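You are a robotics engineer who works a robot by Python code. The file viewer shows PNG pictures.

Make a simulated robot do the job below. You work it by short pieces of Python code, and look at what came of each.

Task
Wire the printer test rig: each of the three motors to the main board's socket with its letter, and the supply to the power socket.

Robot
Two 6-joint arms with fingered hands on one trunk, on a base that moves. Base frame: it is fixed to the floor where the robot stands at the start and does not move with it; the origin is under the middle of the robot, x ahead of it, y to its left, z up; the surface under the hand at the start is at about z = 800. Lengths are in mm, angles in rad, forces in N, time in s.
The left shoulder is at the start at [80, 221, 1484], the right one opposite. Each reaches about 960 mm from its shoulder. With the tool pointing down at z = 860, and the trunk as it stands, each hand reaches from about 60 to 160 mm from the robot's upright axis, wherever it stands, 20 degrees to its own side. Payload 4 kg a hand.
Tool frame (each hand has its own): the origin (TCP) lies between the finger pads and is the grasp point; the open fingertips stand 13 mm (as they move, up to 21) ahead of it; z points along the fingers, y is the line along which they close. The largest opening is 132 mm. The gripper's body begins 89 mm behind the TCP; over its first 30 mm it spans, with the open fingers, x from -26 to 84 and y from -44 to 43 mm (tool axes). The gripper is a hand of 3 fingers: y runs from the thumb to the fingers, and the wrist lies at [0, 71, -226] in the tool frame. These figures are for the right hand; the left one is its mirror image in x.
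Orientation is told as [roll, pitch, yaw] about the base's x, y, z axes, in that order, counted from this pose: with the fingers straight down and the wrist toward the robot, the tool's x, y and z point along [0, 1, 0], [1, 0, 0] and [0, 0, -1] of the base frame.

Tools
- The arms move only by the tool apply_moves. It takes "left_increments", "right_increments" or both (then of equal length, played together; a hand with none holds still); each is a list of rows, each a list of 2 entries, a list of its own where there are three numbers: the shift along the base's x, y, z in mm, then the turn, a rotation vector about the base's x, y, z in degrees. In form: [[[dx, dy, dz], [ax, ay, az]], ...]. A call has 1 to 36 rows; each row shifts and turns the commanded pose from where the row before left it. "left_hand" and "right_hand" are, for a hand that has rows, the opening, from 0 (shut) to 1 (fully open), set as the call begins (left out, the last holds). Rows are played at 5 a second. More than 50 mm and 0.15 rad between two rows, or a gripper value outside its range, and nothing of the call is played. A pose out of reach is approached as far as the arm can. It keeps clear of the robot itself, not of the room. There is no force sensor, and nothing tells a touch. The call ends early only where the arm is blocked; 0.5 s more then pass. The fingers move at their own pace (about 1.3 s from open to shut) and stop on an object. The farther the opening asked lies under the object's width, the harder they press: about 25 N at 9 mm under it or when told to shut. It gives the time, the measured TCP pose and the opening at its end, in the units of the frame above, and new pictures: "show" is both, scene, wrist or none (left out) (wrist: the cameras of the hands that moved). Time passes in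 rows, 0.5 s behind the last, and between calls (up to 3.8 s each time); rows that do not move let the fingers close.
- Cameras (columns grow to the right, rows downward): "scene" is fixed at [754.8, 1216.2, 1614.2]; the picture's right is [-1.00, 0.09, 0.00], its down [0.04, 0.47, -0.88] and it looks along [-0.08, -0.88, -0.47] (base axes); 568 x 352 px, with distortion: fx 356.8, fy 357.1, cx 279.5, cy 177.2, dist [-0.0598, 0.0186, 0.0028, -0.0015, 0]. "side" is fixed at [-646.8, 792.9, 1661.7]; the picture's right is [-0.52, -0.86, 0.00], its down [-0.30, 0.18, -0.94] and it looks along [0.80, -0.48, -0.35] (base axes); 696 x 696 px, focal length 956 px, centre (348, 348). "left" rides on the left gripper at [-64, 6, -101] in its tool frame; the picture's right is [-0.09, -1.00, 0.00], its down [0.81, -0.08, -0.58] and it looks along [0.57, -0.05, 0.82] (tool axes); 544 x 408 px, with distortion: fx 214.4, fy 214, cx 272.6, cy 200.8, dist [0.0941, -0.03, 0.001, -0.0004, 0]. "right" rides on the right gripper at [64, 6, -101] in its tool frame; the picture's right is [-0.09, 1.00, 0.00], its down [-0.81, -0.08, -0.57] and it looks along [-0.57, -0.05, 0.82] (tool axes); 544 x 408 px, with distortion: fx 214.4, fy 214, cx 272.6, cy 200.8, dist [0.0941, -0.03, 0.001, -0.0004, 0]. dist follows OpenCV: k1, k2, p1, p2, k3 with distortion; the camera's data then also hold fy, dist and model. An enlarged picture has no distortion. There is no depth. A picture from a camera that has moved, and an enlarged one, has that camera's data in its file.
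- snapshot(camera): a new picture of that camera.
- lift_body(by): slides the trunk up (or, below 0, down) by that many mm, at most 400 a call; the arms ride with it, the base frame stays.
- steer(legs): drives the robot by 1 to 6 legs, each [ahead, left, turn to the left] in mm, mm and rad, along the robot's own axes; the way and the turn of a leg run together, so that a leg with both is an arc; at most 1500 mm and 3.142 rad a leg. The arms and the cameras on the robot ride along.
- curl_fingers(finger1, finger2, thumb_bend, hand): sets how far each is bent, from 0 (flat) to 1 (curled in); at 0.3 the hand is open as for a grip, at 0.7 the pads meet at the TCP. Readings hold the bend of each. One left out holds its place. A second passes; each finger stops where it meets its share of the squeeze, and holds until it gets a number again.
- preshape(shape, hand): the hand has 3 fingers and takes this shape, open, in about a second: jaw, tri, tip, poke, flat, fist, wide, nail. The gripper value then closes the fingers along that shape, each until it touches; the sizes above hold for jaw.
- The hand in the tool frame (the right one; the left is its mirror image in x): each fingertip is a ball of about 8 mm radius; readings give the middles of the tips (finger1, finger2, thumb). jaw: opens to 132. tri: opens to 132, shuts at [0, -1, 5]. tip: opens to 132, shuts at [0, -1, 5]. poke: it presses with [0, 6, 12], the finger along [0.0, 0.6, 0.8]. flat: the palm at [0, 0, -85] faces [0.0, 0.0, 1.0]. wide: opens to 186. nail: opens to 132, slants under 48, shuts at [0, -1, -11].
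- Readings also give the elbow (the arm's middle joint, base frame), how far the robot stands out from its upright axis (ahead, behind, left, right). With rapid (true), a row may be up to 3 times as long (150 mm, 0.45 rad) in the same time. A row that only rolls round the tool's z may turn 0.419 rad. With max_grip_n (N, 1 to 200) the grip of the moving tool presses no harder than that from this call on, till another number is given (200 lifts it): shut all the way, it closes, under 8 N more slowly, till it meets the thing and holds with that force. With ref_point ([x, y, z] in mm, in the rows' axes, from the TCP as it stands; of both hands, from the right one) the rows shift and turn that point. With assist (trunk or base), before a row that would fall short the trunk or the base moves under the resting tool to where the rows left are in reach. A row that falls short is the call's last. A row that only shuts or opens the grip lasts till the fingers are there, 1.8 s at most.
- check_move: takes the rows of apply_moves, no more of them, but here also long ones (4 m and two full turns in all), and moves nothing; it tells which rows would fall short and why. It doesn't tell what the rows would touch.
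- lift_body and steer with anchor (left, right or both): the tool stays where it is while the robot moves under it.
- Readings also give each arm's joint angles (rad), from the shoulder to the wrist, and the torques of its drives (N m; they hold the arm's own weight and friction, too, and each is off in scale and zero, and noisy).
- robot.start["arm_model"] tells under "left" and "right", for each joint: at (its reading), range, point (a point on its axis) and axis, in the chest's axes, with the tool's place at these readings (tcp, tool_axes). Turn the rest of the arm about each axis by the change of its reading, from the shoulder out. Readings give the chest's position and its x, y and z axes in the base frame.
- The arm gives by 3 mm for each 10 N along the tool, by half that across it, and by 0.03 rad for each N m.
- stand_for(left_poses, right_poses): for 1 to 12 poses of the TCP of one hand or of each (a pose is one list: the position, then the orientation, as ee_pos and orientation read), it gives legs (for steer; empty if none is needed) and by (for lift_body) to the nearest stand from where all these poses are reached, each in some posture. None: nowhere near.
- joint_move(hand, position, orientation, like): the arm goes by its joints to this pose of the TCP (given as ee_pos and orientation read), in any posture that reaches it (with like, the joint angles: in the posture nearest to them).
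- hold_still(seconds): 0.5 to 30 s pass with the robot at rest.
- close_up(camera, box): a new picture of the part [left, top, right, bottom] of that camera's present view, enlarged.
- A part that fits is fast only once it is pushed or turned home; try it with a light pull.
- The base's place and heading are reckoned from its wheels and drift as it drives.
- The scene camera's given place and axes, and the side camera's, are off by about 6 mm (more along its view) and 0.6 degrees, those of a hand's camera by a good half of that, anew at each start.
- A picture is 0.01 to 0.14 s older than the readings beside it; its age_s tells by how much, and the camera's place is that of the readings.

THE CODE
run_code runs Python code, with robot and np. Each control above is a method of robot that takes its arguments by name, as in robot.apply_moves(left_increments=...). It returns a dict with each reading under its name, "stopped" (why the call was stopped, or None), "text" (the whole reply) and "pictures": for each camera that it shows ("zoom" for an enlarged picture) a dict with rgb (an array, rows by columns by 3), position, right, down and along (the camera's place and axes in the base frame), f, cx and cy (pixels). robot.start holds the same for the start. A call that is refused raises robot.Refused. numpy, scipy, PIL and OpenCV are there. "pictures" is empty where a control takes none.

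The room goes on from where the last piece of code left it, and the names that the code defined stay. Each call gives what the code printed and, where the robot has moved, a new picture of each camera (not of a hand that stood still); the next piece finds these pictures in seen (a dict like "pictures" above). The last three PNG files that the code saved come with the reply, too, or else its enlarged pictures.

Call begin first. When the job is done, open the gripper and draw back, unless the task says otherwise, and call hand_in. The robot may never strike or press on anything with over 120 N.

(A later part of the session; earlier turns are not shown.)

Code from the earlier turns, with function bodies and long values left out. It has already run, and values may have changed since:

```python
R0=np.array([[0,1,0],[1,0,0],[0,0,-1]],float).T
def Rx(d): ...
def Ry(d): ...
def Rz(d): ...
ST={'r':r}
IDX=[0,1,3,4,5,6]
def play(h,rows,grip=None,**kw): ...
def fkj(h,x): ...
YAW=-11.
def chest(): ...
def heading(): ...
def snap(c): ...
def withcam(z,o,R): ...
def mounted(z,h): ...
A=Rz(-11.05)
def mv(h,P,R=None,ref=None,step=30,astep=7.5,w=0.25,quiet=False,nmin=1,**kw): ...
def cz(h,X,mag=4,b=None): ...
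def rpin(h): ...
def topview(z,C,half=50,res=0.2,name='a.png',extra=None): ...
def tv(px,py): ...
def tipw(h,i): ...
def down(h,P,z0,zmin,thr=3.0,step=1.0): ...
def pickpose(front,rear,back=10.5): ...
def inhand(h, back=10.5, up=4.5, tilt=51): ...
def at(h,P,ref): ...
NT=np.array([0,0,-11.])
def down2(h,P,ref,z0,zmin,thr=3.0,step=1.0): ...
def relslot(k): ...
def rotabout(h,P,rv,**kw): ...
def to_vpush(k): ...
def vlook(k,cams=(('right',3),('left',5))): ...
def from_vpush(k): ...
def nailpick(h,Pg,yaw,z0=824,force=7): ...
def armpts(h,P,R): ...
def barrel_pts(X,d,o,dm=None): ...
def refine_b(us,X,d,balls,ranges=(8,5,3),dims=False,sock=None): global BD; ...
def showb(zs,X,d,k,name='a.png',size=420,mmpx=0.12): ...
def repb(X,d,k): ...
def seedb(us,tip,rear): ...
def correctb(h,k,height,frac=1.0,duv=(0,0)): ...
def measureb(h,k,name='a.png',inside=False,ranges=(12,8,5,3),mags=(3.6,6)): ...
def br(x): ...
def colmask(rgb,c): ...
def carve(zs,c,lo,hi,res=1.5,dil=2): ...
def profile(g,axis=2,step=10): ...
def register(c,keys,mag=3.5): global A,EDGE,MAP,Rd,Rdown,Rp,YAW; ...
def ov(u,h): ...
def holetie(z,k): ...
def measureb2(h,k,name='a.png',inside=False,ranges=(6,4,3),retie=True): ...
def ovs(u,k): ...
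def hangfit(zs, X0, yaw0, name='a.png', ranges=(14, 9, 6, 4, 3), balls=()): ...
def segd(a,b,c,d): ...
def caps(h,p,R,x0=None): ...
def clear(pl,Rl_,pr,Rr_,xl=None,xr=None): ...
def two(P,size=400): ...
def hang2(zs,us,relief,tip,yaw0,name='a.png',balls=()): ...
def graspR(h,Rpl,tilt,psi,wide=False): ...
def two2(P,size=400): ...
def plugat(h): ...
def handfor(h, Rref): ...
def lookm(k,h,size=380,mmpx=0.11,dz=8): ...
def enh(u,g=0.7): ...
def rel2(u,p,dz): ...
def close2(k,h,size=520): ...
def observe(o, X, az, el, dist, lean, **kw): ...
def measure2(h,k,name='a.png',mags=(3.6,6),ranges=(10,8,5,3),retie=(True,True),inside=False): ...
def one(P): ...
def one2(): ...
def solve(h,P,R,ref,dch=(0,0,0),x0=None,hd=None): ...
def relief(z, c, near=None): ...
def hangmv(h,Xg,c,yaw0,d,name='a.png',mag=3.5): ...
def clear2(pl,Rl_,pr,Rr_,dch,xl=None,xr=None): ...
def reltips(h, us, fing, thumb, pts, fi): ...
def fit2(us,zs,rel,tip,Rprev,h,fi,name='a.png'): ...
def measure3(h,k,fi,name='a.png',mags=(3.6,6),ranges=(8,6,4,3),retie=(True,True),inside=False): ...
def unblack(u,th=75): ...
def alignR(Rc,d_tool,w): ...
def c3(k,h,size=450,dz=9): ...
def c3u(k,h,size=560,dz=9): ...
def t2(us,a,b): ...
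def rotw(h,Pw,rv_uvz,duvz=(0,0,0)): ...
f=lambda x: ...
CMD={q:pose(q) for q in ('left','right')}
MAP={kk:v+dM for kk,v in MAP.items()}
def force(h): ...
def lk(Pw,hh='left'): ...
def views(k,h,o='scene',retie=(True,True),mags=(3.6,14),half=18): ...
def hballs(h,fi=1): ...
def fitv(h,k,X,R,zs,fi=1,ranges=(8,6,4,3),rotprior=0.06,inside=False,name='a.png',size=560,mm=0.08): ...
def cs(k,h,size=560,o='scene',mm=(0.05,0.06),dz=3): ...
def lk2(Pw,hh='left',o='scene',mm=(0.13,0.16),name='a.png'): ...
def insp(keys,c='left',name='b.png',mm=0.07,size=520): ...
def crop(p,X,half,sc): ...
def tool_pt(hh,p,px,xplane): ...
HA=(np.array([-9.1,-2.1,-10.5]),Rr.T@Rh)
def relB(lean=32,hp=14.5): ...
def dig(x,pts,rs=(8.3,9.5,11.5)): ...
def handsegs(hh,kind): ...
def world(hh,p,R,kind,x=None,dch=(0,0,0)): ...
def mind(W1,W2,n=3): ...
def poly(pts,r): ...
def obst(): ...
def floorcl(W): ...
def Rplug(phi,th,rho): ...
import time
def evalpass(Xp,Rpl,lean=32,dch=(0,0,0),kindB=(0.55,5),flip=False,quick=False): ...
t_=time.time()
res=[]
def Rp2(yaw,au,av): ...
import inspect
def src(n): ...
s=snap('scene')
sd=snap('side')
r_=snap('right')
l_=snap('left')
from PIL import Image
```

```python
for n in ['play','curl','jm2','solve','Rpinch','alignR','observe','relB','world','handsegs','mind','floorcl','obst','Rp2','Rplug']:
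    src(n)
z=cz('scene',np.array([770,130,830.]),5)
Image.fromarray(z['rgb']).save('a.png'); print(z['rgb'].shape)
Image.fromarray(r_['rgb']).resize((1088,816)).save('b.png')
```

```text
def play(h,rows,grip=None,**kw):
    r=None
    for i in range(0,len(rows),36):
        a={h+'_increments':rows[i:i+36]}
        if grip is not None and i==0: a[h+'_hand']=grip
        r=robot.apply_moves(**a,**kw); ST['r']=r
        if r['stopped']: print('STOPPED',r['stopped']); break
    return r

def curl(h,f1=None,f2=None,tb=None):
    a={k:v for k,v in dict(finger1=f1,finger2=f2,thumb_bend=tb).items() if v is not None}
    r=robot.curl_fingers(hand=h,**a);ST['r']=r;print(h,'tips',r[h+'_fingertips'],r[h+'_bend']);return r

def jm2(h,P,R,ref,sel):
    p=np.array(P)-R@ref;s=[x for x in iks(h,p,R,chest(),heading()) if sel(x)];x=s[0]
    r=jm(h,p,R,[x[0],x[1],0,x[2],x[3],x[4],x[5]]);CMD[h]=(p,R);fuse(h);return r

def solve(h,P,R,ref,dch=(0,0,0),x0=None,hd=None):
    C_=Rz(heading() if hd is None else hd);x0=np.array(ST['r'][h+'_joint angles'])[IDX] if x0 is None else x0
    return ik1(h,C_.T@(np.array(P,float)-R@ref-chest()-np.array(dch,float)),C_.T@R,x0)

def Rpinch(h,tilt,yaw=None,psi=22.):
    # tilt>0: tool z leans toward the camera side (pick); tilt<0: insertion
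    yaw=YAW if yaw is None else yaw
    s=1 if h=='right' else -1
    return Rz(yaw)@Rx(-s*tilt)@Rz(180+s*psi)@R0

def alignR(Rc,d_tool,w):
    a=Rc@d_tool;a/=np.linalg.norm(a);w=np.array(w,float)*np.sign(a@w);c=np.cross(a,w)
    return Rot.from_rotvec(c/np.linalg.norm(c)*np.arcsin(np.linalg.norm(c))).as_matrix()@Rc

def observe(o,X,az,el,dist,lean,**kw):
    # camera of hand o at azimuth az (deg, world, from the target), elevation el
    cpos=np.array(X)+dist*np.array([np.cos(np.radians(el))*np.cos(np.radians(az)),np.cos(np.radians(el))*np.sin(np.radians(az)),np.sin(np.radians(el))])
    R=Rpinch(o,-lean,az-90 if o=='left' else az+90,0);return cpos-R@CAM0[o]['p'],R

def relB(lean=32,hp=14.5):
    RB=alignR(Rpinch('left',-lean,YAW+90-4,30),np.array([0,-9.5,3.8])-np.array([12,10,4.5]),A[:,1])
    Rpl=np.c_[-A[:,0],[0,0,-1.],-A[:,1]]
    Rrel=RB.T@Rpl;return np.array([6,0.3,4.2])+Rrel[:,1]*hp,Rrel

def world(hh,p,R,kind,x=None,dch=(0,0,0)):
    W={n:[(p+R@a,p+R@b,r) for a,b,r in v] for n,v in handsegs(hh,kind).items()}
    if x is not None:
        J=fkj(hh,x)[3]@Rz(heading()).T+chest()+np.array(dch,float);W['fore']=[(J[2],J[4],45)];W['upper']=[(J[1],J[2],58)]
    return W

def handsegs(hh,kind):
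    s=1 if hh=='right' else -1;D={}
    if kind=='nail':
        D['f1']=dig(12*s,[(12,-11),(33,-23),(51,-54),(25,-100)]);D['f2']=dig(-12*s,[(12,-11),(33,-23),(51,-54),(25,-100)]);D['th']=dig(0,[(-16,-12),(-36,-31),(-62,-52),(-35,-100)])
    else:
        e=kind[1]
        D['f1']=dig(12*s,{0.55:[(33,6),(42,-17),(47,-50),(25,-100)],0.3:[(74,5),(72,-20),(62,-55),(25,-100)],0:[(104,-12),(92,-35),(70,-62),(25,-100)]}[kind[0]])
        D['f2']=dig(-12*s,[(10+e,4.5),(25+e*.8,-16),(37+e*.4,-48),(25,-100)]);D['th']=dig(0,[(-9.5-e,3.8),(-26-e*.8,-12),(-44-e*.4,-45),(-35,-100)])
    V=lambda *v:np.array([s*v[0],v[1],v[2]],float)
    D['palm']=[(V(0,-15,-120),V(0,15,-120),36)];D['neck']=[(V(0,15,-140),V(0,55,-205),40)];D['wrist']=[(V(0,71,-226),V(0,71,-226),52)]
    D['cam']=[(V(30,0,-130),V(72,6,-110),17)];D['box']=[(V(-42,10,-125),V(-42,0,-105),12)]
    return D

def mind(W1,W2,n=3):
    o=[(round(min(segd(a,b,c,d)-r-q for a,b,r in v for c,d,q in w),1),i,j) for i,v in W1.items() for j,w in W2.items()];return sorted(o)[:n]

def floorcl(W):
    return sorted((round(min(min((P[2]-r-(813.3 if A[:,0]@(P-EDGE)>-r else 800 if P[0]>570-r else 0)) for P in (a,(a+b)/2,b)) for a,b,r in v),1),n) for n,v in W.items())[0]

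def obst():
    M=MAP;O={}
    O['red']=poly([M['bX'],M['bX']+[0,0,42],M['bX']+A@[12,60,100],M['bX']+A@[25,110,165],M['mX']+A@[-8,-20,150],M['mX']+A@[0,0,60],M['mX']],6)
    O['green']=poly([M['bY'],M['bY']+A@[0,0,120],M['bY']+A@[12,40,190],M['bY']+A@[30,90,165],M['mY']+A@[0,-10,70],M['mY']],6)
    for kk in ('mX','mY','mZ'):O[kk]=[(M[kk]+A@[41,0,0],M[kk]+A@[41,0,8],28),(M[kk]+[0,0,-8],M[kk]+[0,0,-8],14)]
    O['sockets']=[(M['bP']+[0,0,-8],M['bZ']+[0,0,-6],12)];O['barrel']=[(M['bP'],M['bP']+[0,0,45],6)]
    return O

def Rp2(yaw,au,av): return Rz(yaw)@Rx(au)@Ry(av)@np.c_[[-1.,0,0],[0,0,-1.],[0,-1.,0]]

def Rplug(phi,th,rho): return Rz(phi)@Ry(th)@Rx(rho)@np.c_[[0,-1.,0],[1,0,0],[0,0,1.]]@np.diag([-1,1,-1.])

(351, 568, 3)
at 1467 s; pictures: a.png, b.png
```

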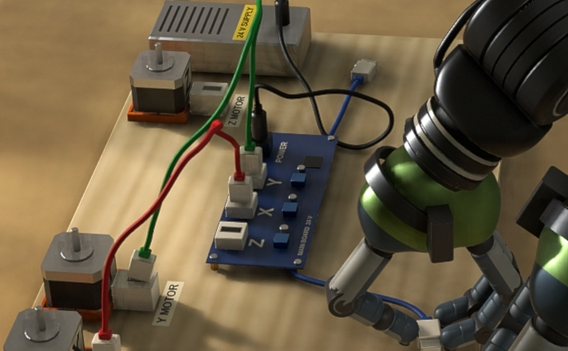

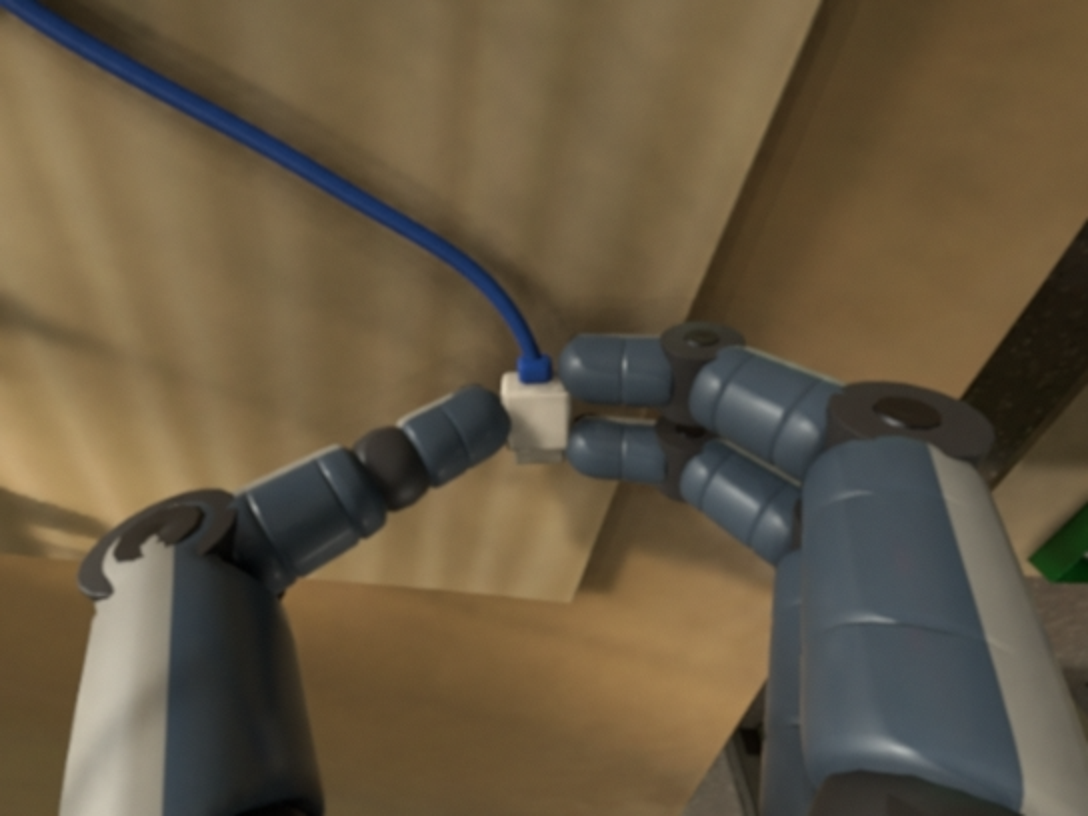

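```python
import time
Cm=MAP['bY']+A@[-30,0,0]
def UV(u,v,z): P=Cm+A@[u,v,0];P[2]=z;return P
def toUV(P): q=A.T@(np.array(P)-Cm);q[2]=P[2];return q
print(YAW,Cm,toUV(MAP['mZ']),toUV(MAP['sup']))
def cablelen(Xp,Rpl,E,out,rho=14):
    t=-Rpl[:,1];S=Xp+t*22.5;E2=E+out*8+[0,0,3];d=E2-S;a=d@t;b=d-a*t;bn=np.linalg.norm(b);b/=bn
    # circle centre at rho along b
    cx,cy=bn-rho,a;D=np.hypot(cx,cy)
    if D<rho:return 999,0,None
    Ls=np.sqrt(D*D-rho*rho);ang=np.arctan2(cx,cy)%(2*np.pi)+np.arcsin(rho/D)
    pts=[S+rho*(np.sin(q)*t+(1-np.cos(q))*b) for q in np.linspace(0,ang,4)]+[E2]
    return rho*ang+Ls+9,np.degrees(np.arctan2(b@Rpl[:,2],b@Rpl[:,0])),pts
def obst2():
    O=obst()
    O['sup']=[(UV(u,-185,829),UV(u,-240,829),17) for u in (35,65,95,125)]+[(MAP['sup'],MAP['sup']+[0,0,45],6)]
    return O
def ev(Xp,yaw,au,av,flip,E,out,dch,Lmax,lean=32):
    Rb_=Rp2(yaw,au,av);Rpl=Rb_@Ry(180) if flip else Rb_
    L,bd,pts=cablelen(Xp,Rb_,E,out)
    if L>Lmax:return None
    hb,Rb=relB(lean);RB=Rb_@Rb.T;pB=Xp-RB@hb;RA=Rpl@HA[1].T;pA=Xp-RA@HA[0];z3=np.zeros(3);kB=(0,5) if flip else (0.55,5)
    WA,WB=world('right',pA,RA,'nail'),world('left',pB,RB,kB)
    if floorcl(WA)[0]<8 or floorcl(WB)[0]<8:return None
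    xb=solve('left',pB,RB,z3,dch,np.array([0,0.2,1.8,-.4,-1,-1.8]))
    if xb is None or xb[4]>-0.3 or xb[5]>0.5:return None
    for j6 in (-1.5,0.5,2.2):
        xa=solve('right',pA,RA,z3,dch,np.array([-.7,.6,1.3,-.3,-1.2,j6]))
        if xa is not None and xa[4]<-0.25:break
    if xa is None or xa[4]>-0.25:return None
    WA,WB=world('right',pA,RA,'nail',xa,dch),world('left',pB,RB,kB,xb,dch);O=obst2()
    big=lambda W:{n:v for n,v in W.items() if n not in('f1','f2','th')}
    hh=min(mind(big(WA),WB,1)[0],mind(WA,big(WB),1)[0]);oa=mind(WA,O,1)[0];ob=mind(WB,O,1)[0]
    return dict(X=toUV(Xp).round().tolist(),ang=(round(yaw),round(au),round(av)),flip=flip,dch=dch,L=round(L),bd=round(bd),hh=(float(hh[0]),)+hh[1:],oa=(float(oa[0]),)+oa[1:],ob=(float(ob[0]),)+ob[1:],fl=(float(floorcl(WA)[0]),float(floorcl(WB)[0])),xa=xa.round(2).tolist(),xb=xb.round(2).tolist())
rng=np.random.default_rng(0);t0=time.time();R2=[];n=0
while time.time()-t0<50:
    n+=1
    Xp=UV(rng.uniform(-50,60),rng.uniform(-135,-75),rng.uniform(840,885))
    E=UV(30,-62,817)
    r=ev(Xp,rng.uniform(-120,100),rng.uniform(-55,55),rng.uniform(-35,35),bool(rng.integers(2)),E,-A[:,1],(0,[0,-100,-200][rng.integers(3)],[0,60][rng.integers(2)]),122)
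    if r:R2.append(r)
sc=lambda r:min(r['hh'][0],r['oa'][0],r['ob'][0])
R2.sort(key=sc,reverse=True);print(n,len(R2))
for r in R2[:14]:print(r)
```

```text
-11.123024909661181 [766.66 144.04 832.61] [  82.6  -105.32  832.63] [  39.04 -186.82  845.2 ]
3562 181
{'X': [-49.0, -124.0, 859.0], 'ang': (-37, -42, -5), 'flip': True, 'dch': (0, -100, 60), 'L': 119, 'bd': -120, 'hh': (19.3, 'palm', 'f1'), 'oa': (38.1, 'f2', 'sup'), 'ob': (43.5, 'th', 'barrel'), 'fl': (37.3, 38.7), 'xa': [-0.15, 0.11, 1.65, 0.97, -1.76, 0.51], 'xb': [-0.14, -0.05, 1.85, 0.3, -1.01, -2.1]}
{'X': [-14.0, -128.0, 847.0], 'ang': (-56, -19, -6), 'flip': True, 'dch': (0, -100, 60), 'L': 105, 'bd': -83, 'hh': (19.3, 'palm', 'f1'), 'oa': (20.8, 'f2', 'sup'), 'ob': (20.1, 'th', 'barrel'), 'fl': (20.0, 35.4), 'xa': [-0.12, -0.04, 1.59, 1.21, -1.22, 0.18], 'xb': [-0.2, 0.05, 1.75, 0.35, -0.87, -2.59]}
{'X': [-27.0, -110.0, 861.0], 'ang': (-19, -35, -10), 'flip': True, 'dch': (0, -100, 60), 'L': 115, 'bd': -128, 'hh': (19.3, 'palm', 'f1'), 'oa': (23.0, 'f2', 'sup'), 'ob': (46.6, 'th', 'barrel'), 'fl': (40.4, 43.6), 'xa': [-0.11, 0.3, 1.36, 0.97, -1.96, 0.11], 'xb': [-0.31, -0.13, 1.93, -0.26, -0.9, -1.51]}
{'X': [-36.0, -80.0, 849.0], 'ang': (-6, -40, 15), 'flip': True, 'dch': (0, -200, 0), 'L': 101, 'bd': -162, 'hh': (19.3, 'palm', 'f1'), 'oa': (20.9, 'neck', 'sup'), 'ob': (44.4, 'th', 'sockets'), 'fl': (23.7, 28.7), 'xa': [-0.34, 0.5, 1.17, 1.18, -1.88, 0.57], 'xb': [0.1, 0.06, 2.0, 0.13, -1.49, -1.98]}
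{'X': [-17.0, -101.0, 854.0], 'ang': (-9, -47, -16), 'flip': True, 'dch': (0, -200, 60), 'L': 104, 'bd': -137, 'hh': (19.3, 'palm', 'f1'), 'oa': (22.0, 'box', 'sup'), 'ob': (44.7, 'th', 'sockets'), 'fl': (33.8, 20.1), 'xa': [-0.37, 0.55, 1.06, 0.74, -1.94, 0.06], 'xb': [-0.02, -0.24, 1.92, -0.1, -0.72, -1.44]}
{'X': [13.0, -134.0, 872.0], 'ang': (-25, -40, -34), 'flip': True, 'dch': (0, -200, 60), 'L': 110, 'bd': -92, 'hh': (19.3, 'palm', 'f1'), 'oa': (22.8, 'f2', 'sup'), 'ob': (32.4, 'th', 'barrel'), 'fl': (49.9, 12.1), 'xa': [-0.3, 0.41, 1.33, 0.68, -1.86, -0.03], 'xb': [-0.13, -0.22, 1.82, -0.34, -0.41, -1.25]}
{'X': [-32.0, -94.0, 855.0], 'ang': (-53, -13, 2), 'flip': True, 'dch': (0, -100, 0), 'L': 113, 'bd': -116, 'hh': (19.3, 'palm', 'f1'), 'oa': (41.6, 'f2', 'sup'), 'ob': (23.6, 'th', 'barrel'), 'fl': (17.5, 45.3), 'xa': [-0.19, -0.06, 1.72, 1.33, -1.2, 0.28], 'xb': [-0.19, 0.07, 1.99, 0.17, -1.17, -2.55]}
{'X': [-20.0, -111.0, 883.0], 'ang': (-44, -48, -20), 'flip': True, 'dch': (0, -100, 60), 'L': 118, 'bd': -102, 'hh': (19.3, 'palm', 'f1'), 'oa': (39.8, 'f2', 'sup'), 'ob': (20.2, 'th', 'barrel'), 'fl': (63.9, 43.4), 'xa': [-0.22, 0.21, 1.66, 0.78, -1.83, 0.54], 'xb': [-0.06, -0.03, 1.78, 0.52, -0.87, -2.17]}
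{'X': [-31.0, -115.0, 841.0], 'ang': (-53, -20, 15), 'flip': True, 'dch': (0, 0, 0), 'L': 101, 'bd': -99, 'hh': (19.3, 'palm', 'f1'), 'oa': (32.7, 'f2', 'sup'), 'ob': (19.3, 'th', 'barrel'), 'fl': (14.0, 28.1), 'xa': [0.14, -0.07, 1.72, 1.42, -1.48, 0.45], 'xb': [-0.45, 0.33, 1.69, 0.02, -1.36, -2.38]}
{'X': [-20.0, -111.0, 845.0], 'ang': (-54, -16, 21), 'flip': True, 'dch': (0, -100, 60), 'L': 99, 'bd': -99, 'hh': (19.3, 'palm', 'f1'), 'oa': (24.7, 'f2', 'sup'), 'ob': (22.5, 'palm', 'green'), 'fl': (13.3, 32.5), 'xa': [-0.14, -0.04, 1.45, 1.61, -1.14, 0.23], 'xb': [-0.29, 0.26, 1.65, 0.05, -1.3, -2.62]}
{'X': [-44.0, -81.0, 859.0], 'ang': (-41, -44, -8), 'flip': True, 'dch': (0, 0, 0), 'L': 113, 'bd': -135, 'hh': (19.3, 'palm', 'f1'), 'oa': (50.5, 'f1', 'barrel'), 'ob': (35.5, 'th', 'green'), 'fl': (37.4, 37.8), 'xa': [-0.03, 0.15, 1.8, 0.98, -1.94, 0.61], 'xb': [-0.26, 0.05, 1.89, 0.25, -1.1, -1.96]}
{'X': [-35.0, -107.0, 863.0], 'ang': (-25, -22, 12), 'flip': True, 'dch': (0, -200, 60), 'L': 116, 'bd': -132, 'hh': (19.3, 'palm', 'f1'), 'oa': (24.2, 'f2', 'sup'), 'ob': (36.0, 'th', 'barrel'), 'fl': (36.9, 49.3), 'xa': [-0.27, 0.24, 1.25, 1.38, -1.56, 0.25], 'xb': [-0.07, 0.02, 1.95, -0.05, -1.28, -2.23]}
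{'X': [-24.0, -98.0, 854.0], 'ang': (-22, -39, -16), 'flip': True, 'dch': (0, -100, 60), 'L': 107, 'bd': -132, 'hh': (19.3, 'palm', 'f1'), 'oa': (33.7, 'f2', 'sup'), 'ob': (40.5, 'th', 'barrel'), 'fl': (34.0, 28.5), 'xa': [-0.17, 0.31, 1.38, 0.87, -1.92, 0.1], 'xb': [-0.25, -0.17, 1.88, -0.19, -0.74, -1.5]}
{'X': [-34.0, -109.0, 872.0], 'ang': (-34, -16, 25), 'flip': True, 'dch': (0, -100, 60), 'L': 121, 'bd': -126, 'hh': (19.3, 'palm', 'f1'), 'oa': (23.3, 'f1', 'sup'), 'ob': (33.5, 'th', 'barrel'), 'fl': (37.6, 58.6), 'xa': [-0.05, 0.09, 1.37, 1.59, -1.57, 0.34], 'xb': [-0.35, 0.24, 1.77, -0.19, -1.49, -2.27]}
at 1467 s; pictures: none, as the robot has not moved
```

```python
t0=time.time();R1=[];n=0
while time.time()-t0<45:
    n+=1
    Xp=UV(rng.uniform(-90,-10),rng.uniform(95,160),rng.uniform(845,890))
    E=UV(-12,97,817)
    r=ev(Xp,rng.uniform(-70,0),rng.uniform(-50,-10),rng.uniform(-25,25),True,E,A[:,1],(0,0,[0,60][rng.integers(2)]),150)
    if r:R1.append(r)
sc=lambda r:min(r['hh'][0]+20,r['oa'][0],r['ob'][0],r['fl'][0]+10,r['fl'][1]+10,200*(r['xa'][4]+2.02),200*(r['xb'][5]+3.0),200*(2.12-r['xb'][2]))
G=[r for r in R1 if sc(r)>28];G.sort(key=lambda r:r['L']);print(n,len(R1),len(G))
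for r in G[:16]:print(r)
print(robot.start['arm_model']['left'])
```

```text
584 482 143
{'X': [-61.0, 104.0, 856.0], 'ang': (-44, -32, 25), 'flip': True, 'dch': (0, 0, 0), 'L': 89, 'bd': -135, 'hh': (19.3, 'palm', 'f1'), 'oa': (46.7, 'f1', 'red'), 'ob': (44.9, 'box', 'red'), 'fl': (26.9, 37.2), 'xa': [-0.39, 0.13, 1.62, 1.24, -1.13, 0.92], 'xb': [0.03, 0.37, 1.67, 0.28, -1.67, -2.65]}
{'X': [-50.0, 108.0, 858.0], 'ang': (-46, -45, 6), 'flip': True, 'dch': (0, 0, 0), 'L': 93, 'bd': -130, 'hh': (19.3, 'palm', 'f1'), 'oa': (34.5, 'f1', 'red'), 'ob': (66.9, 'th', 'sockets'), 'fl': (34.5, 36.2), 'xa': [-0.43, 0.28, 1.59, 0.92, -1.42, 1.04], 'xb': [0.18, 0.32, 1.61, 0.58, -1.53, -2.56]}
{'X': [-86.0, 97.0, 855.0], 'ang': (-52, -47, 11), 'flip': True, 'dch': (0, 0, 0), 'L': 96, 'bd': -126, 'hh': (19.3, 'palm', 'f1'), 'oa': (74.0, 'f1', 'red'), 'ob': (78.3, 'box', 'red'), 'fl': (30.6, 32.1), 'xa': [-0.48, 0.15, 1.75, 0.86, -1.29, 1.25], 'xb': [0.16, 0.32, 1.62, 0.6, -1.66, -2.64]}
{'X': [-60.0, 138.0, 853.0], 'ang': (-51, -36, 20), 'flip': True, 'dch': (0, 0, 60), 'L': 97, 'bd': -159, 'hh': (19.3, 'palm', 'f1'), 'oa': (57.8, 'f1', 'red'), 'ob': (51.7, 'palm', 'red'), 'fl': (26.3, 33.4), 'xa': [-0.5, 0.18, 1.43, 1.16, -0.94, 0.88], 'xb': [0.13, 0.37, 1.44, 0.42, -1.52, -2.84]}
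{'X': [-53.0, 108.0, 849.0], 'ang': (-33, -36, -8), 'flip': True, 'dch': (0, 0, 60), 'L': 100, 'bd': -143, 'hh': (19.3, 'palm', 'f1'), 'oa': (32.6, 'f2', 'red'), 'ob': (76.4, 'th', 'sockets'), 'fl': (28.0, 31.1), 'xa': [-0.37, 0.31, 1.31, 0.98, -1.52, 0.39], 'xb': [0.16, -0.02, 1.79, 0.45, -0.97, -2.39]}
{'X': [-44.0, 111.0, 862.0], 'ang': (-50, -39, 7), 'flip': True, 'dch': (0, 0, 0), 'L': 100, 'bd': -129, 'hh': (19.3, 'palm', 'f1'), 'oa': (34.7, 'f1', 'red'), 'ob': (56.6, 'palm', 'red'), 'fl': (38.4, 42.9), 'xa': [-0.43, 0.23, 1.62, 0.95, -1.27, 1.0], 'xb': [0.15, 0.34, 1.63, 0.54, -1.53, -2.64]}
{'X': [-79.0, 120.0, 856.0], 'ang': (-40, -45, 19), 'flip': True, 'dch': (0, 0, 0), 'L': 100, 'bd': -150, 'hh': (19.3, 'palm', 'f1'), 'oa': (60.4, 'f1', 'red'), 'ob': (83.4, 'palm', 'red'), 'fl': (30.7, 33.8), 'xa': [-0.45, 0.24, 1.61, 1.03, -1.35, 1.13], 'xb': [0.17, 0.33, 1.64, 0.48, -1.68, -2.55]}
{'X': [-59.0, 124.0, 860.0], 'ang': (-56, -29, 17), 'flip': True, 'dch': (0, 0, 0), 'L': 101, 'bd': -144, 'hh': (19.3, 'palm', 'f1'), 'oa': (60.7, 'f1', 'red'), 'ob': (49.6, 'palm', 'red'), 'fl': (33.7, 43.8), 'xa': [-0.5, 0.1, 1.66, 1.09, -0.88, 0.94], 'xb': [0.09, 0.36, 1.68, 0.41, -1.62, -2.84]}
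{'X': [-76.0, 107.0, 851.0], 'ang': (-12, -29, 20), 'flip': True, 'dch': (0, 0, 60), 'L': 102, 'bd': -168, 'hh': (19.3, 'palm', 'f1'), 'oa': (33.7, 'wrist', 'barrel'), 'ob': (95.3, 'f2', 'sockets'), 'fl': (23.6, 34.7), 'xa': [-0.29, 0.41, 1.02, 1.34, -1.7, 0.34], 'xb': [-0.01, 0.08, 1.87, -0.03, -1.42, -2.12]}
{'X': [-90.0, 98.0, 852.0], 'ang': (-69, -41, -8), 'flip': True, 'dch': (0, 0, 0), 'L': 102, 'bd': -117, 'hh': (19.3, 'palm', 'f1'), 'oa': (88.2, 'f1', 'red'), 'ob': (81.9, 'th', 'sockets'), 'fl': (30.4, 31.7), 'xa': [-0.6, 0.1, 1.82, 0.57, -1.16, 1.26], 'xb': [0.23, 0.24, 1.64, 0.82, -1.52, -2.84]}
{'X': [-55.0, 96.0, 867.0], 'ang': (-50, -41, -3), 'flip': True, 'dch': (0, 0, 60), 'L': 103, 'bd': -116, 'hh': (19.3, 'palm', 'f1'), 'oa': (46.8, 'f1', 'red'), 'ob': (70.2, 'th', 'sockets'), 'fl': (44.8, 47.2), 'xa': [-0.43, 0.19, 1.55, 0.9, -1.3, 0.81], 'xb': [0.18, 0.18, 1.62, 0.64, -1.29, -2.66]}
{'X': [-47.0, 104.0, 868.0], 'ang': (-50, -47, -4), 'flip': True, 'dch': (0, 0, 0), 'L': 103, 'bd': -116, 'hh': (19.3, 'palm', 'f1'), 'oa': (36.5, 'f1', 'red'), 'ob': (68.2, 'th', 'sockets'), 'fl': (46.7, 46.3), 'xa': [-0.44, 0.31, 1.62, 0.82, -1.51, 1.02], 'xb': [0.21, 0.26, 1.65, 0.69, -1.44, -2.53]}
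{'X': [-45.0, 140.0, 850.0], 'ang': (-30, -39, 19), 'flip': True, 'dch': (0, 0, 60), 'L': 103, 'bd': -179, 'hh': (19.3, 'palm', 'f1'), 'oa': (29.3, 'wrist', 'green'), 'ob': (71.1, 'box', 'red'), 'fl': (23.8, 29.7), 'xa': [-0.39, 0.38, 1.16, 1.22, -1.37, 0.66], 'xb': [0.16, 0.3, 1.53, 0.34, -1.42, -2.51]}
{'X': [-45.0, 135.0, 847.0], 'ang': (-52, -43, -6), 'flip': True, 'dch': (0, 0, 0), 'L': 104, 'bd': -158, 'hh': (19.3, 'palm', 'f1'), 'oa': (42.4, 'f1', 'red'), 'ob': (74.1, 'th', 'mX'), 'fl': (25.5, 26.4), 'xa': [-0.5, 0.31, 1.53, 0.8, -1.36, 0.94], 'xb': [0.27, 0.26, 1.6, 0.72, -1.38, -2.67]}
{'X': [-51.0, 130.0, 848.0], 'ang': (-40, -23, 2), 'flip': True, 'dch': (0, 0, 60), 'L': 104, 'bd': -170, 'hh': (19.3, 'palm', 'f1'), 'oa': (41.9, 'f1', 'red'), 'ob': (84.5, 'th', 'sockets'), 'fl': (24.0, 34.1), 'xa': [-0.39, 0.23, 1.27, 1.25, -1.22, 0.28], 'xb': [0.13, 0.07, 1.78, 0.35, -1.1, -2.62]}
{'X': [-67.0, 111.0, 846.0], 'ang': (-34, -41, -11), 'flip': True, 'dch': (0, 0, 60), 'L': 104, 'bd': -150, 'hh': (19.3, 'palm', 'f1'), 'oa': (47.4, 'f2', 'red'), 'ob': (88.9, 'th', 'sockets'), 'fl': (25.8, 26.6), 'xa': [-0.41, 0.3, 1.36, 0.9, -1.55, 0.47], 'xb': [0.21, -0.05, 1.78, 0.55, -0.97, -2.42]}
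{'at': [0.91874, 1.20428, 0.0, 0.26581, -0.56566, -1.88548, -0.9814], 'range': [[-1.8675, 1.8675], [-1.15192, 2.16421], [0.0, 0.0], [0.03491, 2.56563], [-2.86234, 2.86234], [-2.00713, 2.00713], [-3.00197, 3.00197]], 'point': [[74.5, 217.4, 104.5], [74.8, 217.6, 0.9], [138.7, 301.2, -39.0], [295.9, 506.9, -96.7], [359.8, 590.5, -145.0], [500.3, 774.5, -167.5], [455.6, 774.6, -221.4]], 'axis': [[-0.0035, -0.0022, 1.0], [0.7949, -0.6068, 0.0014], [0.0, 0.0, 0.0], [0.7949, -0.6068, 0.0014], [-0.6041, -0.7911, 0.0967], [0.6403, -0.5539, -0.5322], [0.6382, -0.002, 0.7699]], 'slides': [False, False, False, False, False, False, False], 'tcp': [430.9, 775.1, -393.5], 'tool_axes': [[-0.0004, 1.0, 0.003], [1.0, 0.0004, 0.006], [0.006, 0.003, -1.0]]}
at 1467 s; pictures: none, as the robot has not moved
```

```python
Xp1=UV(-62,128,864);ang1=(-42,-40,12)
print(ev(Xp1,*ang1,True,UV(-12,97,817),A[:,1],(0,0,0),150))
Rb1=Rp2(*ang1);RplA=Rb1@Ry(180);RA1=RplA@HA[1].T
h='right';p,Rc=CMD[h];X0=p+Rc@HA[0];print(toUV(X0),ST['r']['right_joint angles'])
Rm=Rz(70)@Rc
r=mv(h,UV(-115,150,845),Rm,ref=HA[0],step=12,astep=6)
print(ST['r']['right_fingertips'],ST['r']['right_opening'])
z=cz('scene',UV(-50,60,840),5);a=snap('right')
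Image.fromarray(z['rgb']).resize((1136,702)).save('a.png');Image.fromarray(a['rgb']).save('b.png')
```

```text
{'X': [-62.0, 128.0, 864.0], 'ang': (-42, -40, 12), 'flip': True, 'dch': (0, 0, 0), 'L': 109, 'bd': -151, 'hh': (19.3, 'palm', 'f1'), 'oa': (47.8, 'f1', 'red'), 'ob': (80.9, 'box', 'red'), 'fl': (39.1, 43.8), 'xa': [-0.44, 0.26, 1.58, 1.03, -1.34, 0.99], 'xb': [0.18, 0.3, 1.7, 0.48, -1.59, -2.56]}
[-125.22  168.95  828.39] [-0.852, 0.468, 0.0, 1.408, -0.473, -1.353, -2.409]
  resync right [ -9.36   8.7  -10.71] [ -0.14   0.16 -39.26]
right pinch [685.29 312.92 819.1 ] read-cmd [ -9.36   8.7  -10.71] q [-0.766, 0.428, 0.0, 1.492, -0.089, -1.227, -3.007]
[[12.0, 11.7, -10.8], [-11.8, 12.1, -11.2], [0.4, -15.9, -13.6]] 12.1
at 1468 s; pictures: scene, right, side, a.png, b.png
```

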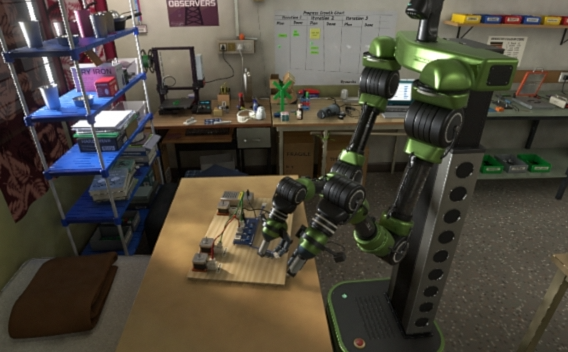

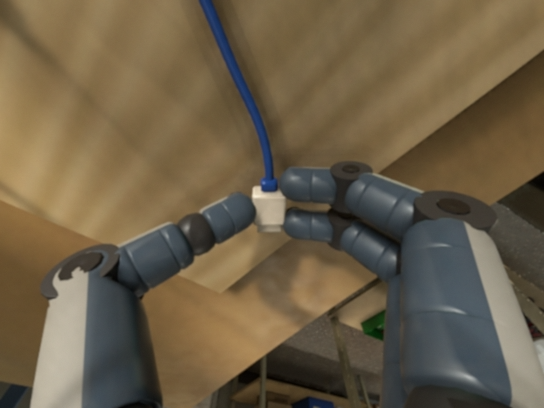

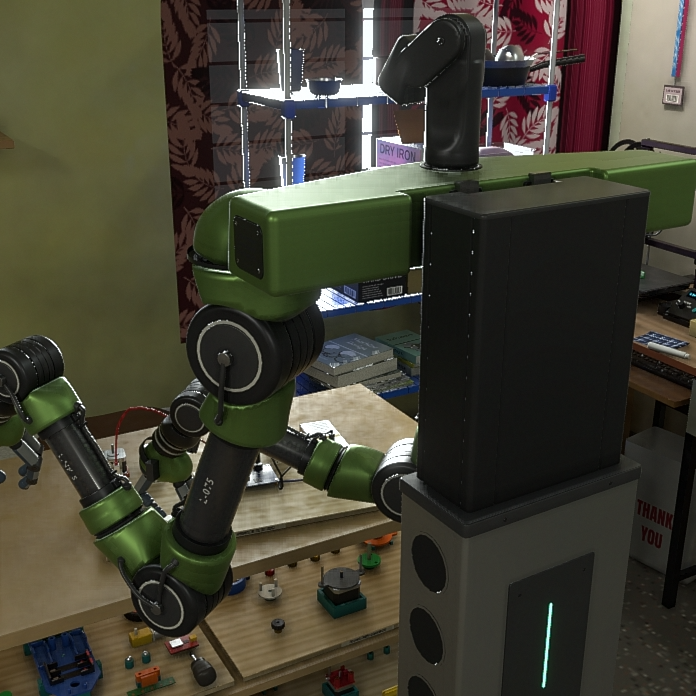

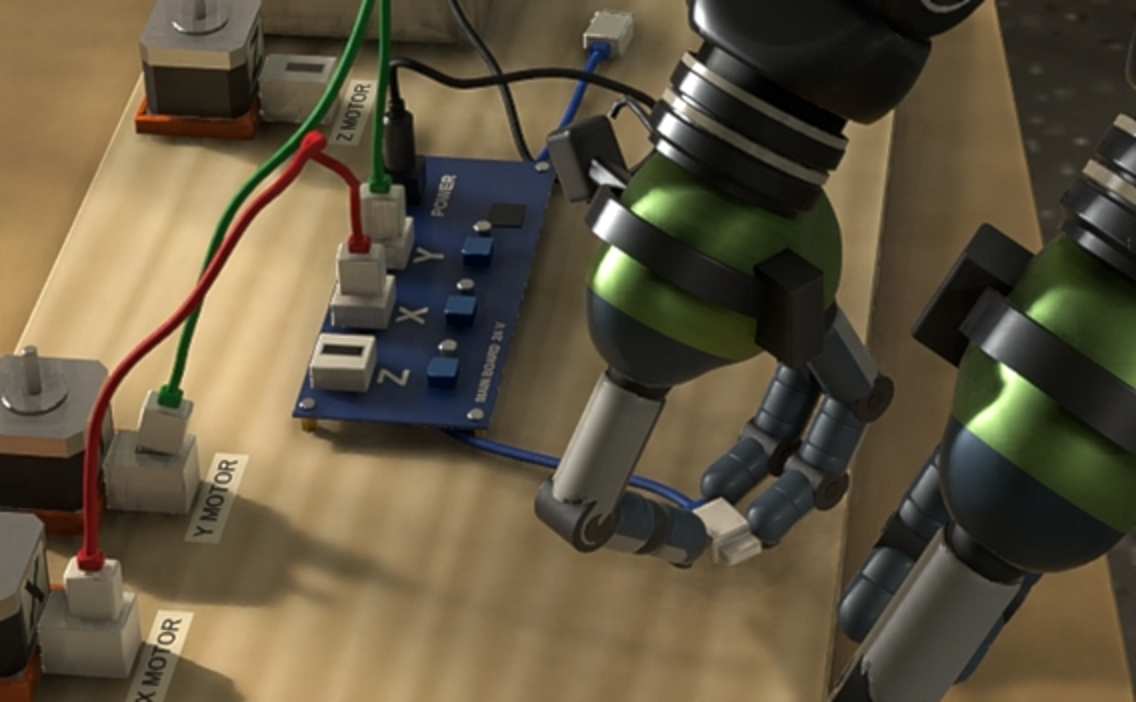

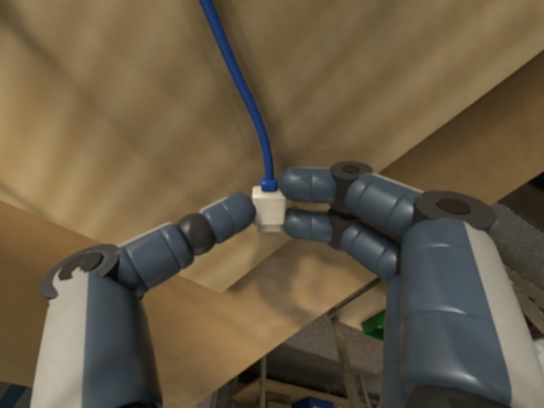

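```python
p,Rc=CMD[h];X0=p+Rc@HA[0];print(toUV(X0),np.degrees(np.arctan2(Rc[1,0],Rc[0,0])))
for uv in [(-140,110),(-140,90),(-130,125)]:
    for hd in (-40,-30,-20,-10,0):
        Rn=Rz(hd+90)@Rz(180)@R0
        x=solve(h,UV(*uv,820),Rn,HA[0],x0=np.array([-.77,.43,1.49,-.09,-1.2,2.7]))
        print(uv,hd,None if x is None else x.round(2))
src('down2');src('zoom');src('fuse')
a=snap('right');a=withcam(a,*mounted(a,'right'))
topview(a,UV(-70,110,816),half=90,res=0.25)
```

```text
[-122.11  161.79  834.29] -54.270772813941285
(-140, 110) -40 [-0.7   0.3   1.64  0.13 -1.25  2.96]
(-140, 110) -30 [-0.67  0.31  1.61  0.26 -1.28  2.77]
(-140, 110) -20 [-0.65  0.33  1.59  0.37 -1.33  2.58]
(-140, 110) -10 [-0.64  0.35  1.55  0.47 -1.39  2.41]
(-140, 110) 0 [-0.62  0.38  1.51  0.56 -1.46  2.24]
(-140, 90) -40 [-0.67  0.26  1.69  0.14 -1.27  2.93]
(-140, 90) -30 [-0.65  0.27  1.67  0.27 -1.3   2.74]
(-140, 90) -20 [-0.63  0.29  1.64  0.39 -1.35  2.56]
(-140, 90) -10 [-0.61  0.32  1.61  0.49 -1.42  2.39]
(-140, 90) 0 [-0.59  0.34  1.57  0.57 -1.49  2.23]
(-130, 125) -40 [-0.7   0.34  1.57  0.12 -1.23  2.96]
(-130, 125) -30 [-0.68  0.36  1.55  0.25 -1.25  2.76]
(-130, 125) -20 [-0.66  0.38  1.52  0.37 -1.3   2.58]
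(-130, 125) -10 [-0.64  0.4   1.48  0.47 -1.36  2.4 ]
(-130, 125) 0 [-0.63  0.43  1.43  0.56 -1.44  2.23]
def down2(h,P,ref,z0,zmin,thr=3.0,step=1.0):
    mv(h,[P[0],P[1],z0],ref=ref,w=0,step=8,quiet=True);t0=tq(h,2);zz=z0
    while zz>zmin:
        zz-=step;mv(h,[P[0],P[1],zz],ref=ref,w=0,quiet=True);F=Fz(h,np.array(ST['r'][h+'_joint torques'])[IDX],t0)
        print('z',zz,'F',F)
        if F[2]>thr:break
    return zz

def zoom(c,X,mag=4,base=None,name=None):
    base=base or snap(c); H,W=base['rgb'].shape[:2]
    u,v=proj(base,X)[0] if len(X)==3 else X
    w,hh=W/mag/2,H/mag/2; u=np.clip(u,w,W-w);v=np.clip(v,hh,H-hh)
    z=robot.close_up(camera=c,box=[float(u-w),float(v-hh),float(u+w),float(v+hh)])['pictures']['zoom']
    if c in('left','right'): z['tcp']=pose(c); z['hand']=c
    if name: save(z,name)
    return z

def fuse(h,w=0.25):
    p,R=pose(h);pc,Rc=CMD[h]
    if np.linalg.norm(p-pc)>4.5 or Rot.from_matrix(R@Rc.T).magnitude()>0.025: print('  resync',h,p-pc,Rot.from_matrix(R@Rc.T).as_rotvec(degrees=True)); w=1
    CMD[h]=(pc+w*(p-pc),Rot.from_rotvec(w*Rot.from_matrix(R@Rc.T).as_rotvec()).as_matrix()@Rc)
at 1468 s; pictures: a.png
```

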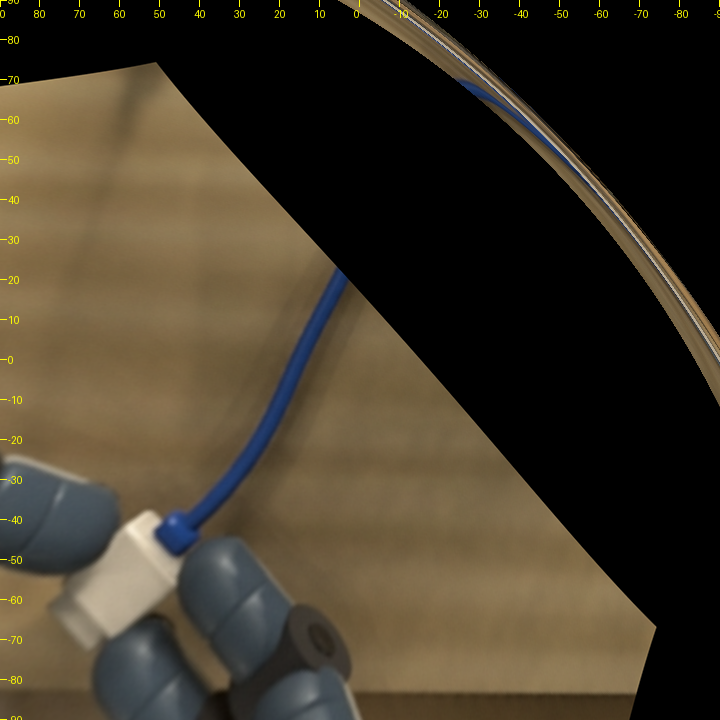

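```python
Rn=Rz(-58+90)@Rz(180)@R0
mv(h,UV(-140,106,832),Rn,ref=HA[0],step=10)
P=CMD[h][0]+Rn@NT
zz=down2(h,P,NT,824,819,thr=2.5)
r=play(h,[[[0,0,0],[0,0,0]]]*2,grip=0.22)
mv(h,[P[0],P[1],850],ref=NT,step=10,max_grip_n=200)
a=cz('right',UV(-125,106,818),2.2)
topview(a,UV(-125,106,820),half=50,res=0.16);print(ST['r']['right_fingertips'])
```

```text
right pinch [655.87 261.17 816.94] read-cmd [-0.79 -0.33  0.6 ] q [-0.737, 0.279, 0.0, 1.707, -0.108, -1.293, -2.981]
z 823.0 F [-0.53 -1.38  1.59]
z 822.0 F [-0.49 -0.56  0.74]
z 821.0 F [-0.35  0.06 -0.53]
z 820.0 F [-0.27 -0.24  1.24]
z 819.0 F [-0.68 -1.87  2.81]
right pinch [655.86 261.04 834.56] read-cmd [ 0.02 -0.56  1.1 ] q [-0.737, 0.293, 0.0, 1.742, -0.108, -1.342, -2.986]
[[12.6, 22.6, -9.7], [-12.0, 22.8, -11.6], [-0.3, -24.6, -10.8]]
at 1477 s; pictures: scene, right, side, a.png
```

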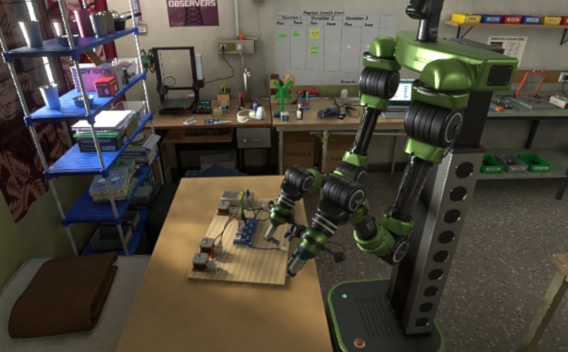

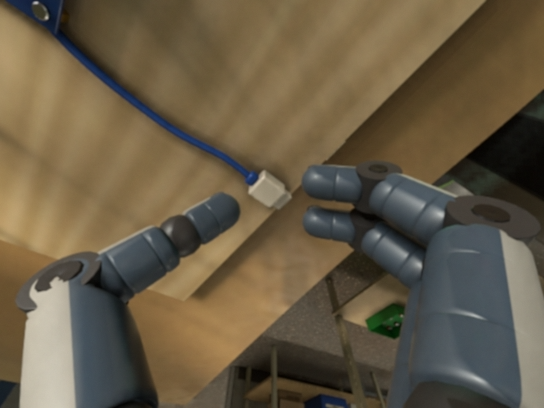

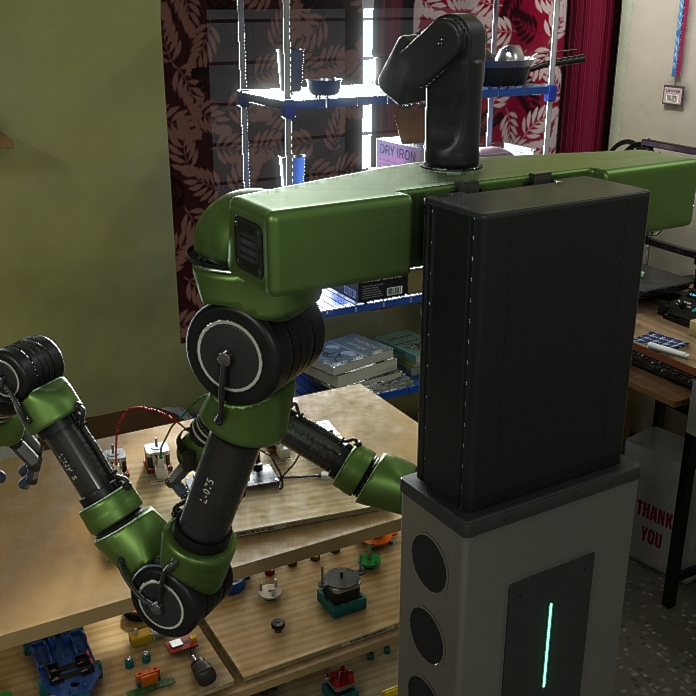

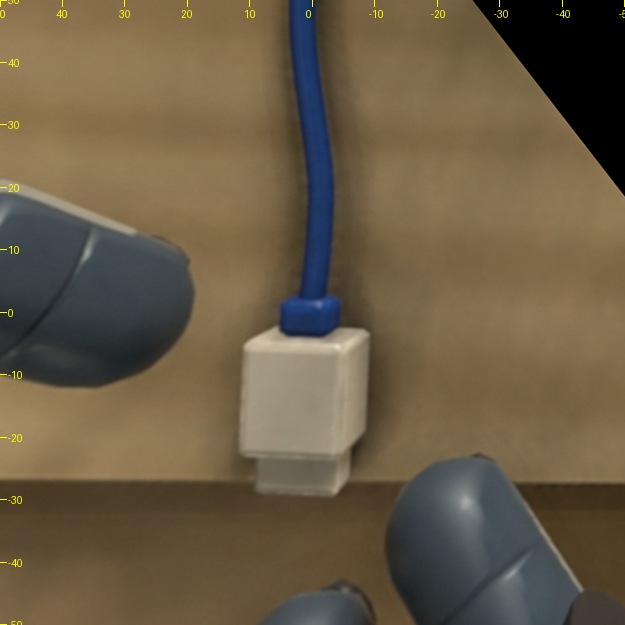

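```python
Pg,d=pickpose((293,456),(297,345));print(toUV(Pg),d)
mv(h,UV(-150,60,900),ref=NT,step=20)
p,Rc=CMD[h];x=np.array(ST['r']['right_joint angles'])[IDX];O=obst2()
xl=np.array(ST['r']['left_joint angles'])[IDX];WL=world('left',*CMD['left'],(0.55,5),xl)
for a in range(0,-321,-32):
    Rn=Rz(a)@Rc;x=solve(h,UV(-150,60,900),Rn,NT,x0=x)
    if x is None: print(a,None);break
    W=world(h,UV(-150,60,900)-Rn@NT,Rn,'nail',x);print(a,x.round(2),mind(W,O,1),mind(W,WL,1),floorcl(W))
```

```text
[-137.55  108.66  820.  ] [ 0.97 -0.23  0.  ]
right pinch [634.19 227.26 884.46] read-cmd [-0.31  1.41  0.7 ] q [-0.719, 0.257, 0.0, 1.951, -0.099, -1.515, -3.012]
0 None
at 1479 s; pictures: scene, right, side
```

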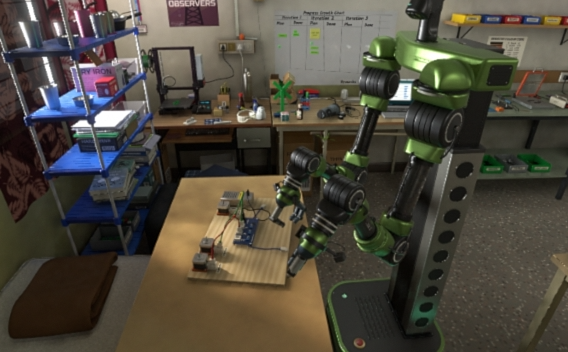

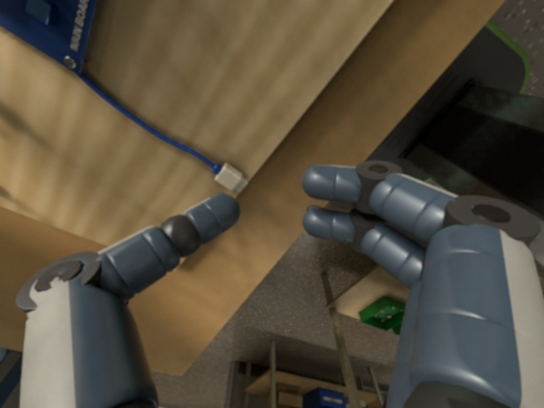

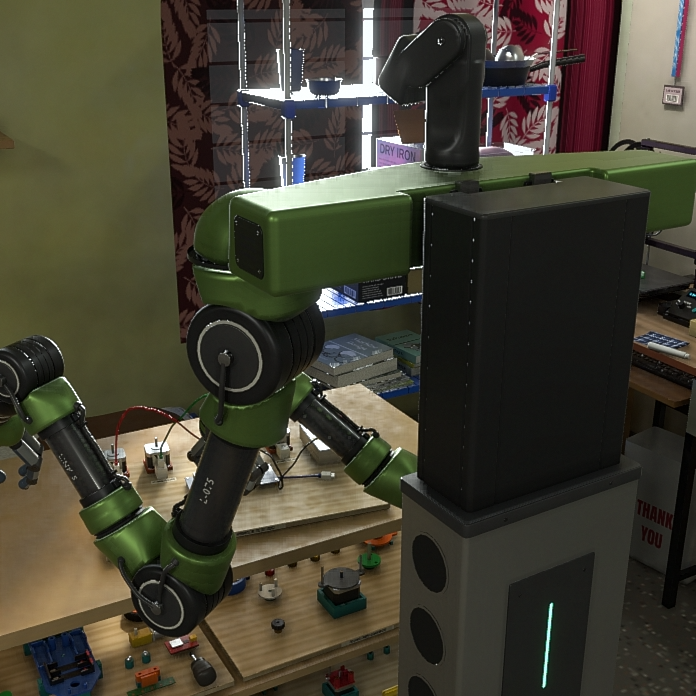

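```python
def sweep(h,P,R,ref,angs,kind='nail',x=None):
    o='left' if h=='right' else 'right';x=np.array(ST['r'][h+'_joint angles'])[IDX].clip(-2.95,2.95) if x is None else x;O=obst2()
    WL=world(o,*CMD[o],(0.55,5),np.array(ST['r'][o+'_joint angles'])[IDX])
    for a in angs:
        Rn=Rz(a)@R;x=solve(h,P,Rn,ref,x0=x)
        if x is None: print(a,None);break
        W=world(h,P-Rn@ref,Rn,kind,x);print(a,x.round(2),mind(W,O,1),mind(W,WL,1),floorcl(W))
sweep(h,UV(-150,60,870),Rc,NT,range(-10,-321,-31))
```

```text
-10 [-0.74  0.24  1.87 -0.22 -1.45 -2.84] [(np.float64(119.3), 'th', 'red')] [(np.float64(206.8), 'wrist', 'fore')] (np.float64(48.4), 'f1')
-41 [-0.81  0.29  1.8  -0.55 -1.63 -2.35] [(np.float64(105.9), 'th', 'red')] [(np.float64(171.5), 'wrist', 'fore')] (np.float64(48.4), 'f1')
-72 [-0.83  0.38  1.66 -0.74 -1.9  -1.92] [(np.float64(111.8), 'th', 'green')] [(np.float64(148.9), 'wrist', 'fore')] (np.float64(48.4), 'f2')
-103 None
at 1479 s; pictures: none, as the robot has not moved
```

```python
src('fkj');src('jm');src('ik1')
def simj(h,x0,x1,kind='nail',n=11):
    o='left' if h=='right' else 'right';O=obst2();WL=world(o,*CMD[o],(0.55,5),np.array(ST['r'][o+'_joint angles'])[IDX]);C_=Rz(heading())
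    for t in np.linspace(0,1,n):
        x=x0+(x1-x0)*t;f=fkj(h,x);p=C_@f[0]+chest();R=C_@f[1];W=world(h,p,R,kind,x)
        print(round(t,2),toUV(p).round(),mind(W,O,1),mind(W,WL,1),floorcl(W))
Ra_=Rz(-10)@Rc;Pa=UV(-160,60,920);x0=solve(h,Pa,Ra_,NT,x0=np.array([-0.74,0.24,1.87,-0.22,-1.45,-2.84]))
Rb_=Rz(-13+90)@Rz(180)@R0;Pb=UV(-160,90,920);x1=solve(h,Pb,Rb_,NT,x0=np.array([-.64,.35,1.55,.47,-1.39,2.4]));print(x0,x1)
simj(h,x0,x1)
```

```text
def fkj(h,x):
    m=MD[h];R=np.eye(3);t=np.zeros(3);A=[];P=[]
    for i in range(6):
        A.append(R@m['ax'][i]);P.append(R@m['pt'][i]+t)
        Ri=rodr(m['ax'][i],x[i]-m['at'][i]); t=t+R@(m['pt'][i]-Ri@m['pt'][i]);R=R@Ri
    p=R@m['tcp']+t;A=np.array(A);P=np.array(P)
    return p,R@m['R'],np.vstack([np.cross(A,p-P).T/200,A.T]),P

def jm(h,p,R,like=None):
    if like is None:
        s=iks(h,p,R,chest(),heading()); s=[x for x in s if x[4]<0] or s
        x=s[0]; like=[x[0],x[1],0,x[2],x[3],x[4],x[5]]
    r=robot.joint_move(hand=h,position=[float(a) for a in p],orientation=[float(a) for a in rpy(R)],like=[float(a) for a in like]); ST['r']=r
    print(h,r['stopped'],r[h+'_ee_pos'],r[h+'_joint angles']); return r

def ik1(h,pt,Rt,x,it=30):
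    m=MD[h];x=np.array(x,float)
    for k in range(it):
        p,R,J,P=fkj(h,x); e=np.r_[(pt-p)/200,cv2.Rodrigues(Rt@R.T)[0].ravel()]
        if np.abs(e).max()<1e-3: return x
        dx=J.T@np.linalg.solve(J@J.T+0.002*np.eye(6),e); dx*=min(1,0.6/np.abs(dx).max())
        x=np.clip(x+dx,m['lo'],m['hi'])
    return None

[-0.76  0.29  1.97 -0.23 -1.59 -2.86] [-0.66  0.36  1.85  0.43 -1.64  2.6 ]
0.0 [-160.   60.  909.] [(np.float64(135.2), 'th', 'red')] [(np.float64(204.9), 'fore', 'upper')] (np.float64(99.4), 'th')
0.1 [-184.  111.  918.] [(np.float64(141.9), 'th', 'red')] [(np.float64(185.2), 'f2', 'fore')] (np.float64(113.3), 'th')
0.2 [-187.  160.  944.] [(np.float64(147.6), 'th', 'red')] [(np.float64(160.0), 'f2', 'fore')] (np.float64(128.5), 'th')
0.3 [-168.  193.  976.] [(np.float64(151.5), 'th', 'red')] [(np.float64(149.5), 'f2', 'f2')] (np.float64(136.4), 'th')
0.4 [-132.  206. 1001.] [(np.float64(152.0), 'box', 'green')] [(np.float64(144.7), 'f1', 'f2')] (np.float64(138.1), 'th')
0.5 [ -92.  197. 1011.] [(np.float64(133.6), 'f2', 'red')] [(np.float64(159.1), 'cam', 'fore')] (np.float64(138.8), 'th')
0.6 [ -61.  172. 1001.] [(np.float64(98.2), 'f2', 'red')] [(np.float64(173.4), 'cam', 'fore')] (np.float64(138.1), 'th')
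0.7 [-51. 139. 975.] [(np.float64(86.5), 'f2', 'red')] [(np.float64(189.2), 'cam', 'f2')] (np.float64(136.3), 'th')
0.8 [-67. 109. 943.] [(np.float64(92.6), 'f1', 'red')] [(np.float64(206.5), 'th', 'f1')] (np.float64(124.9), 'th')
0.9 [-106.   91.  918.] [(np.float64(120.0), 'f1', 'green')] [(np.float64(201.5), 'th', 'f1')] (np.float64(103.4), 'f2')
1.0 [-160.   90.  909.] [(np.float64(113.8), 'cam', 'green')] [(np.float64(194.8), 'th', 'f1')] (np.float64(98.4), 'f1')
at 1479 s; pictures: none, as the robot has not moved
```

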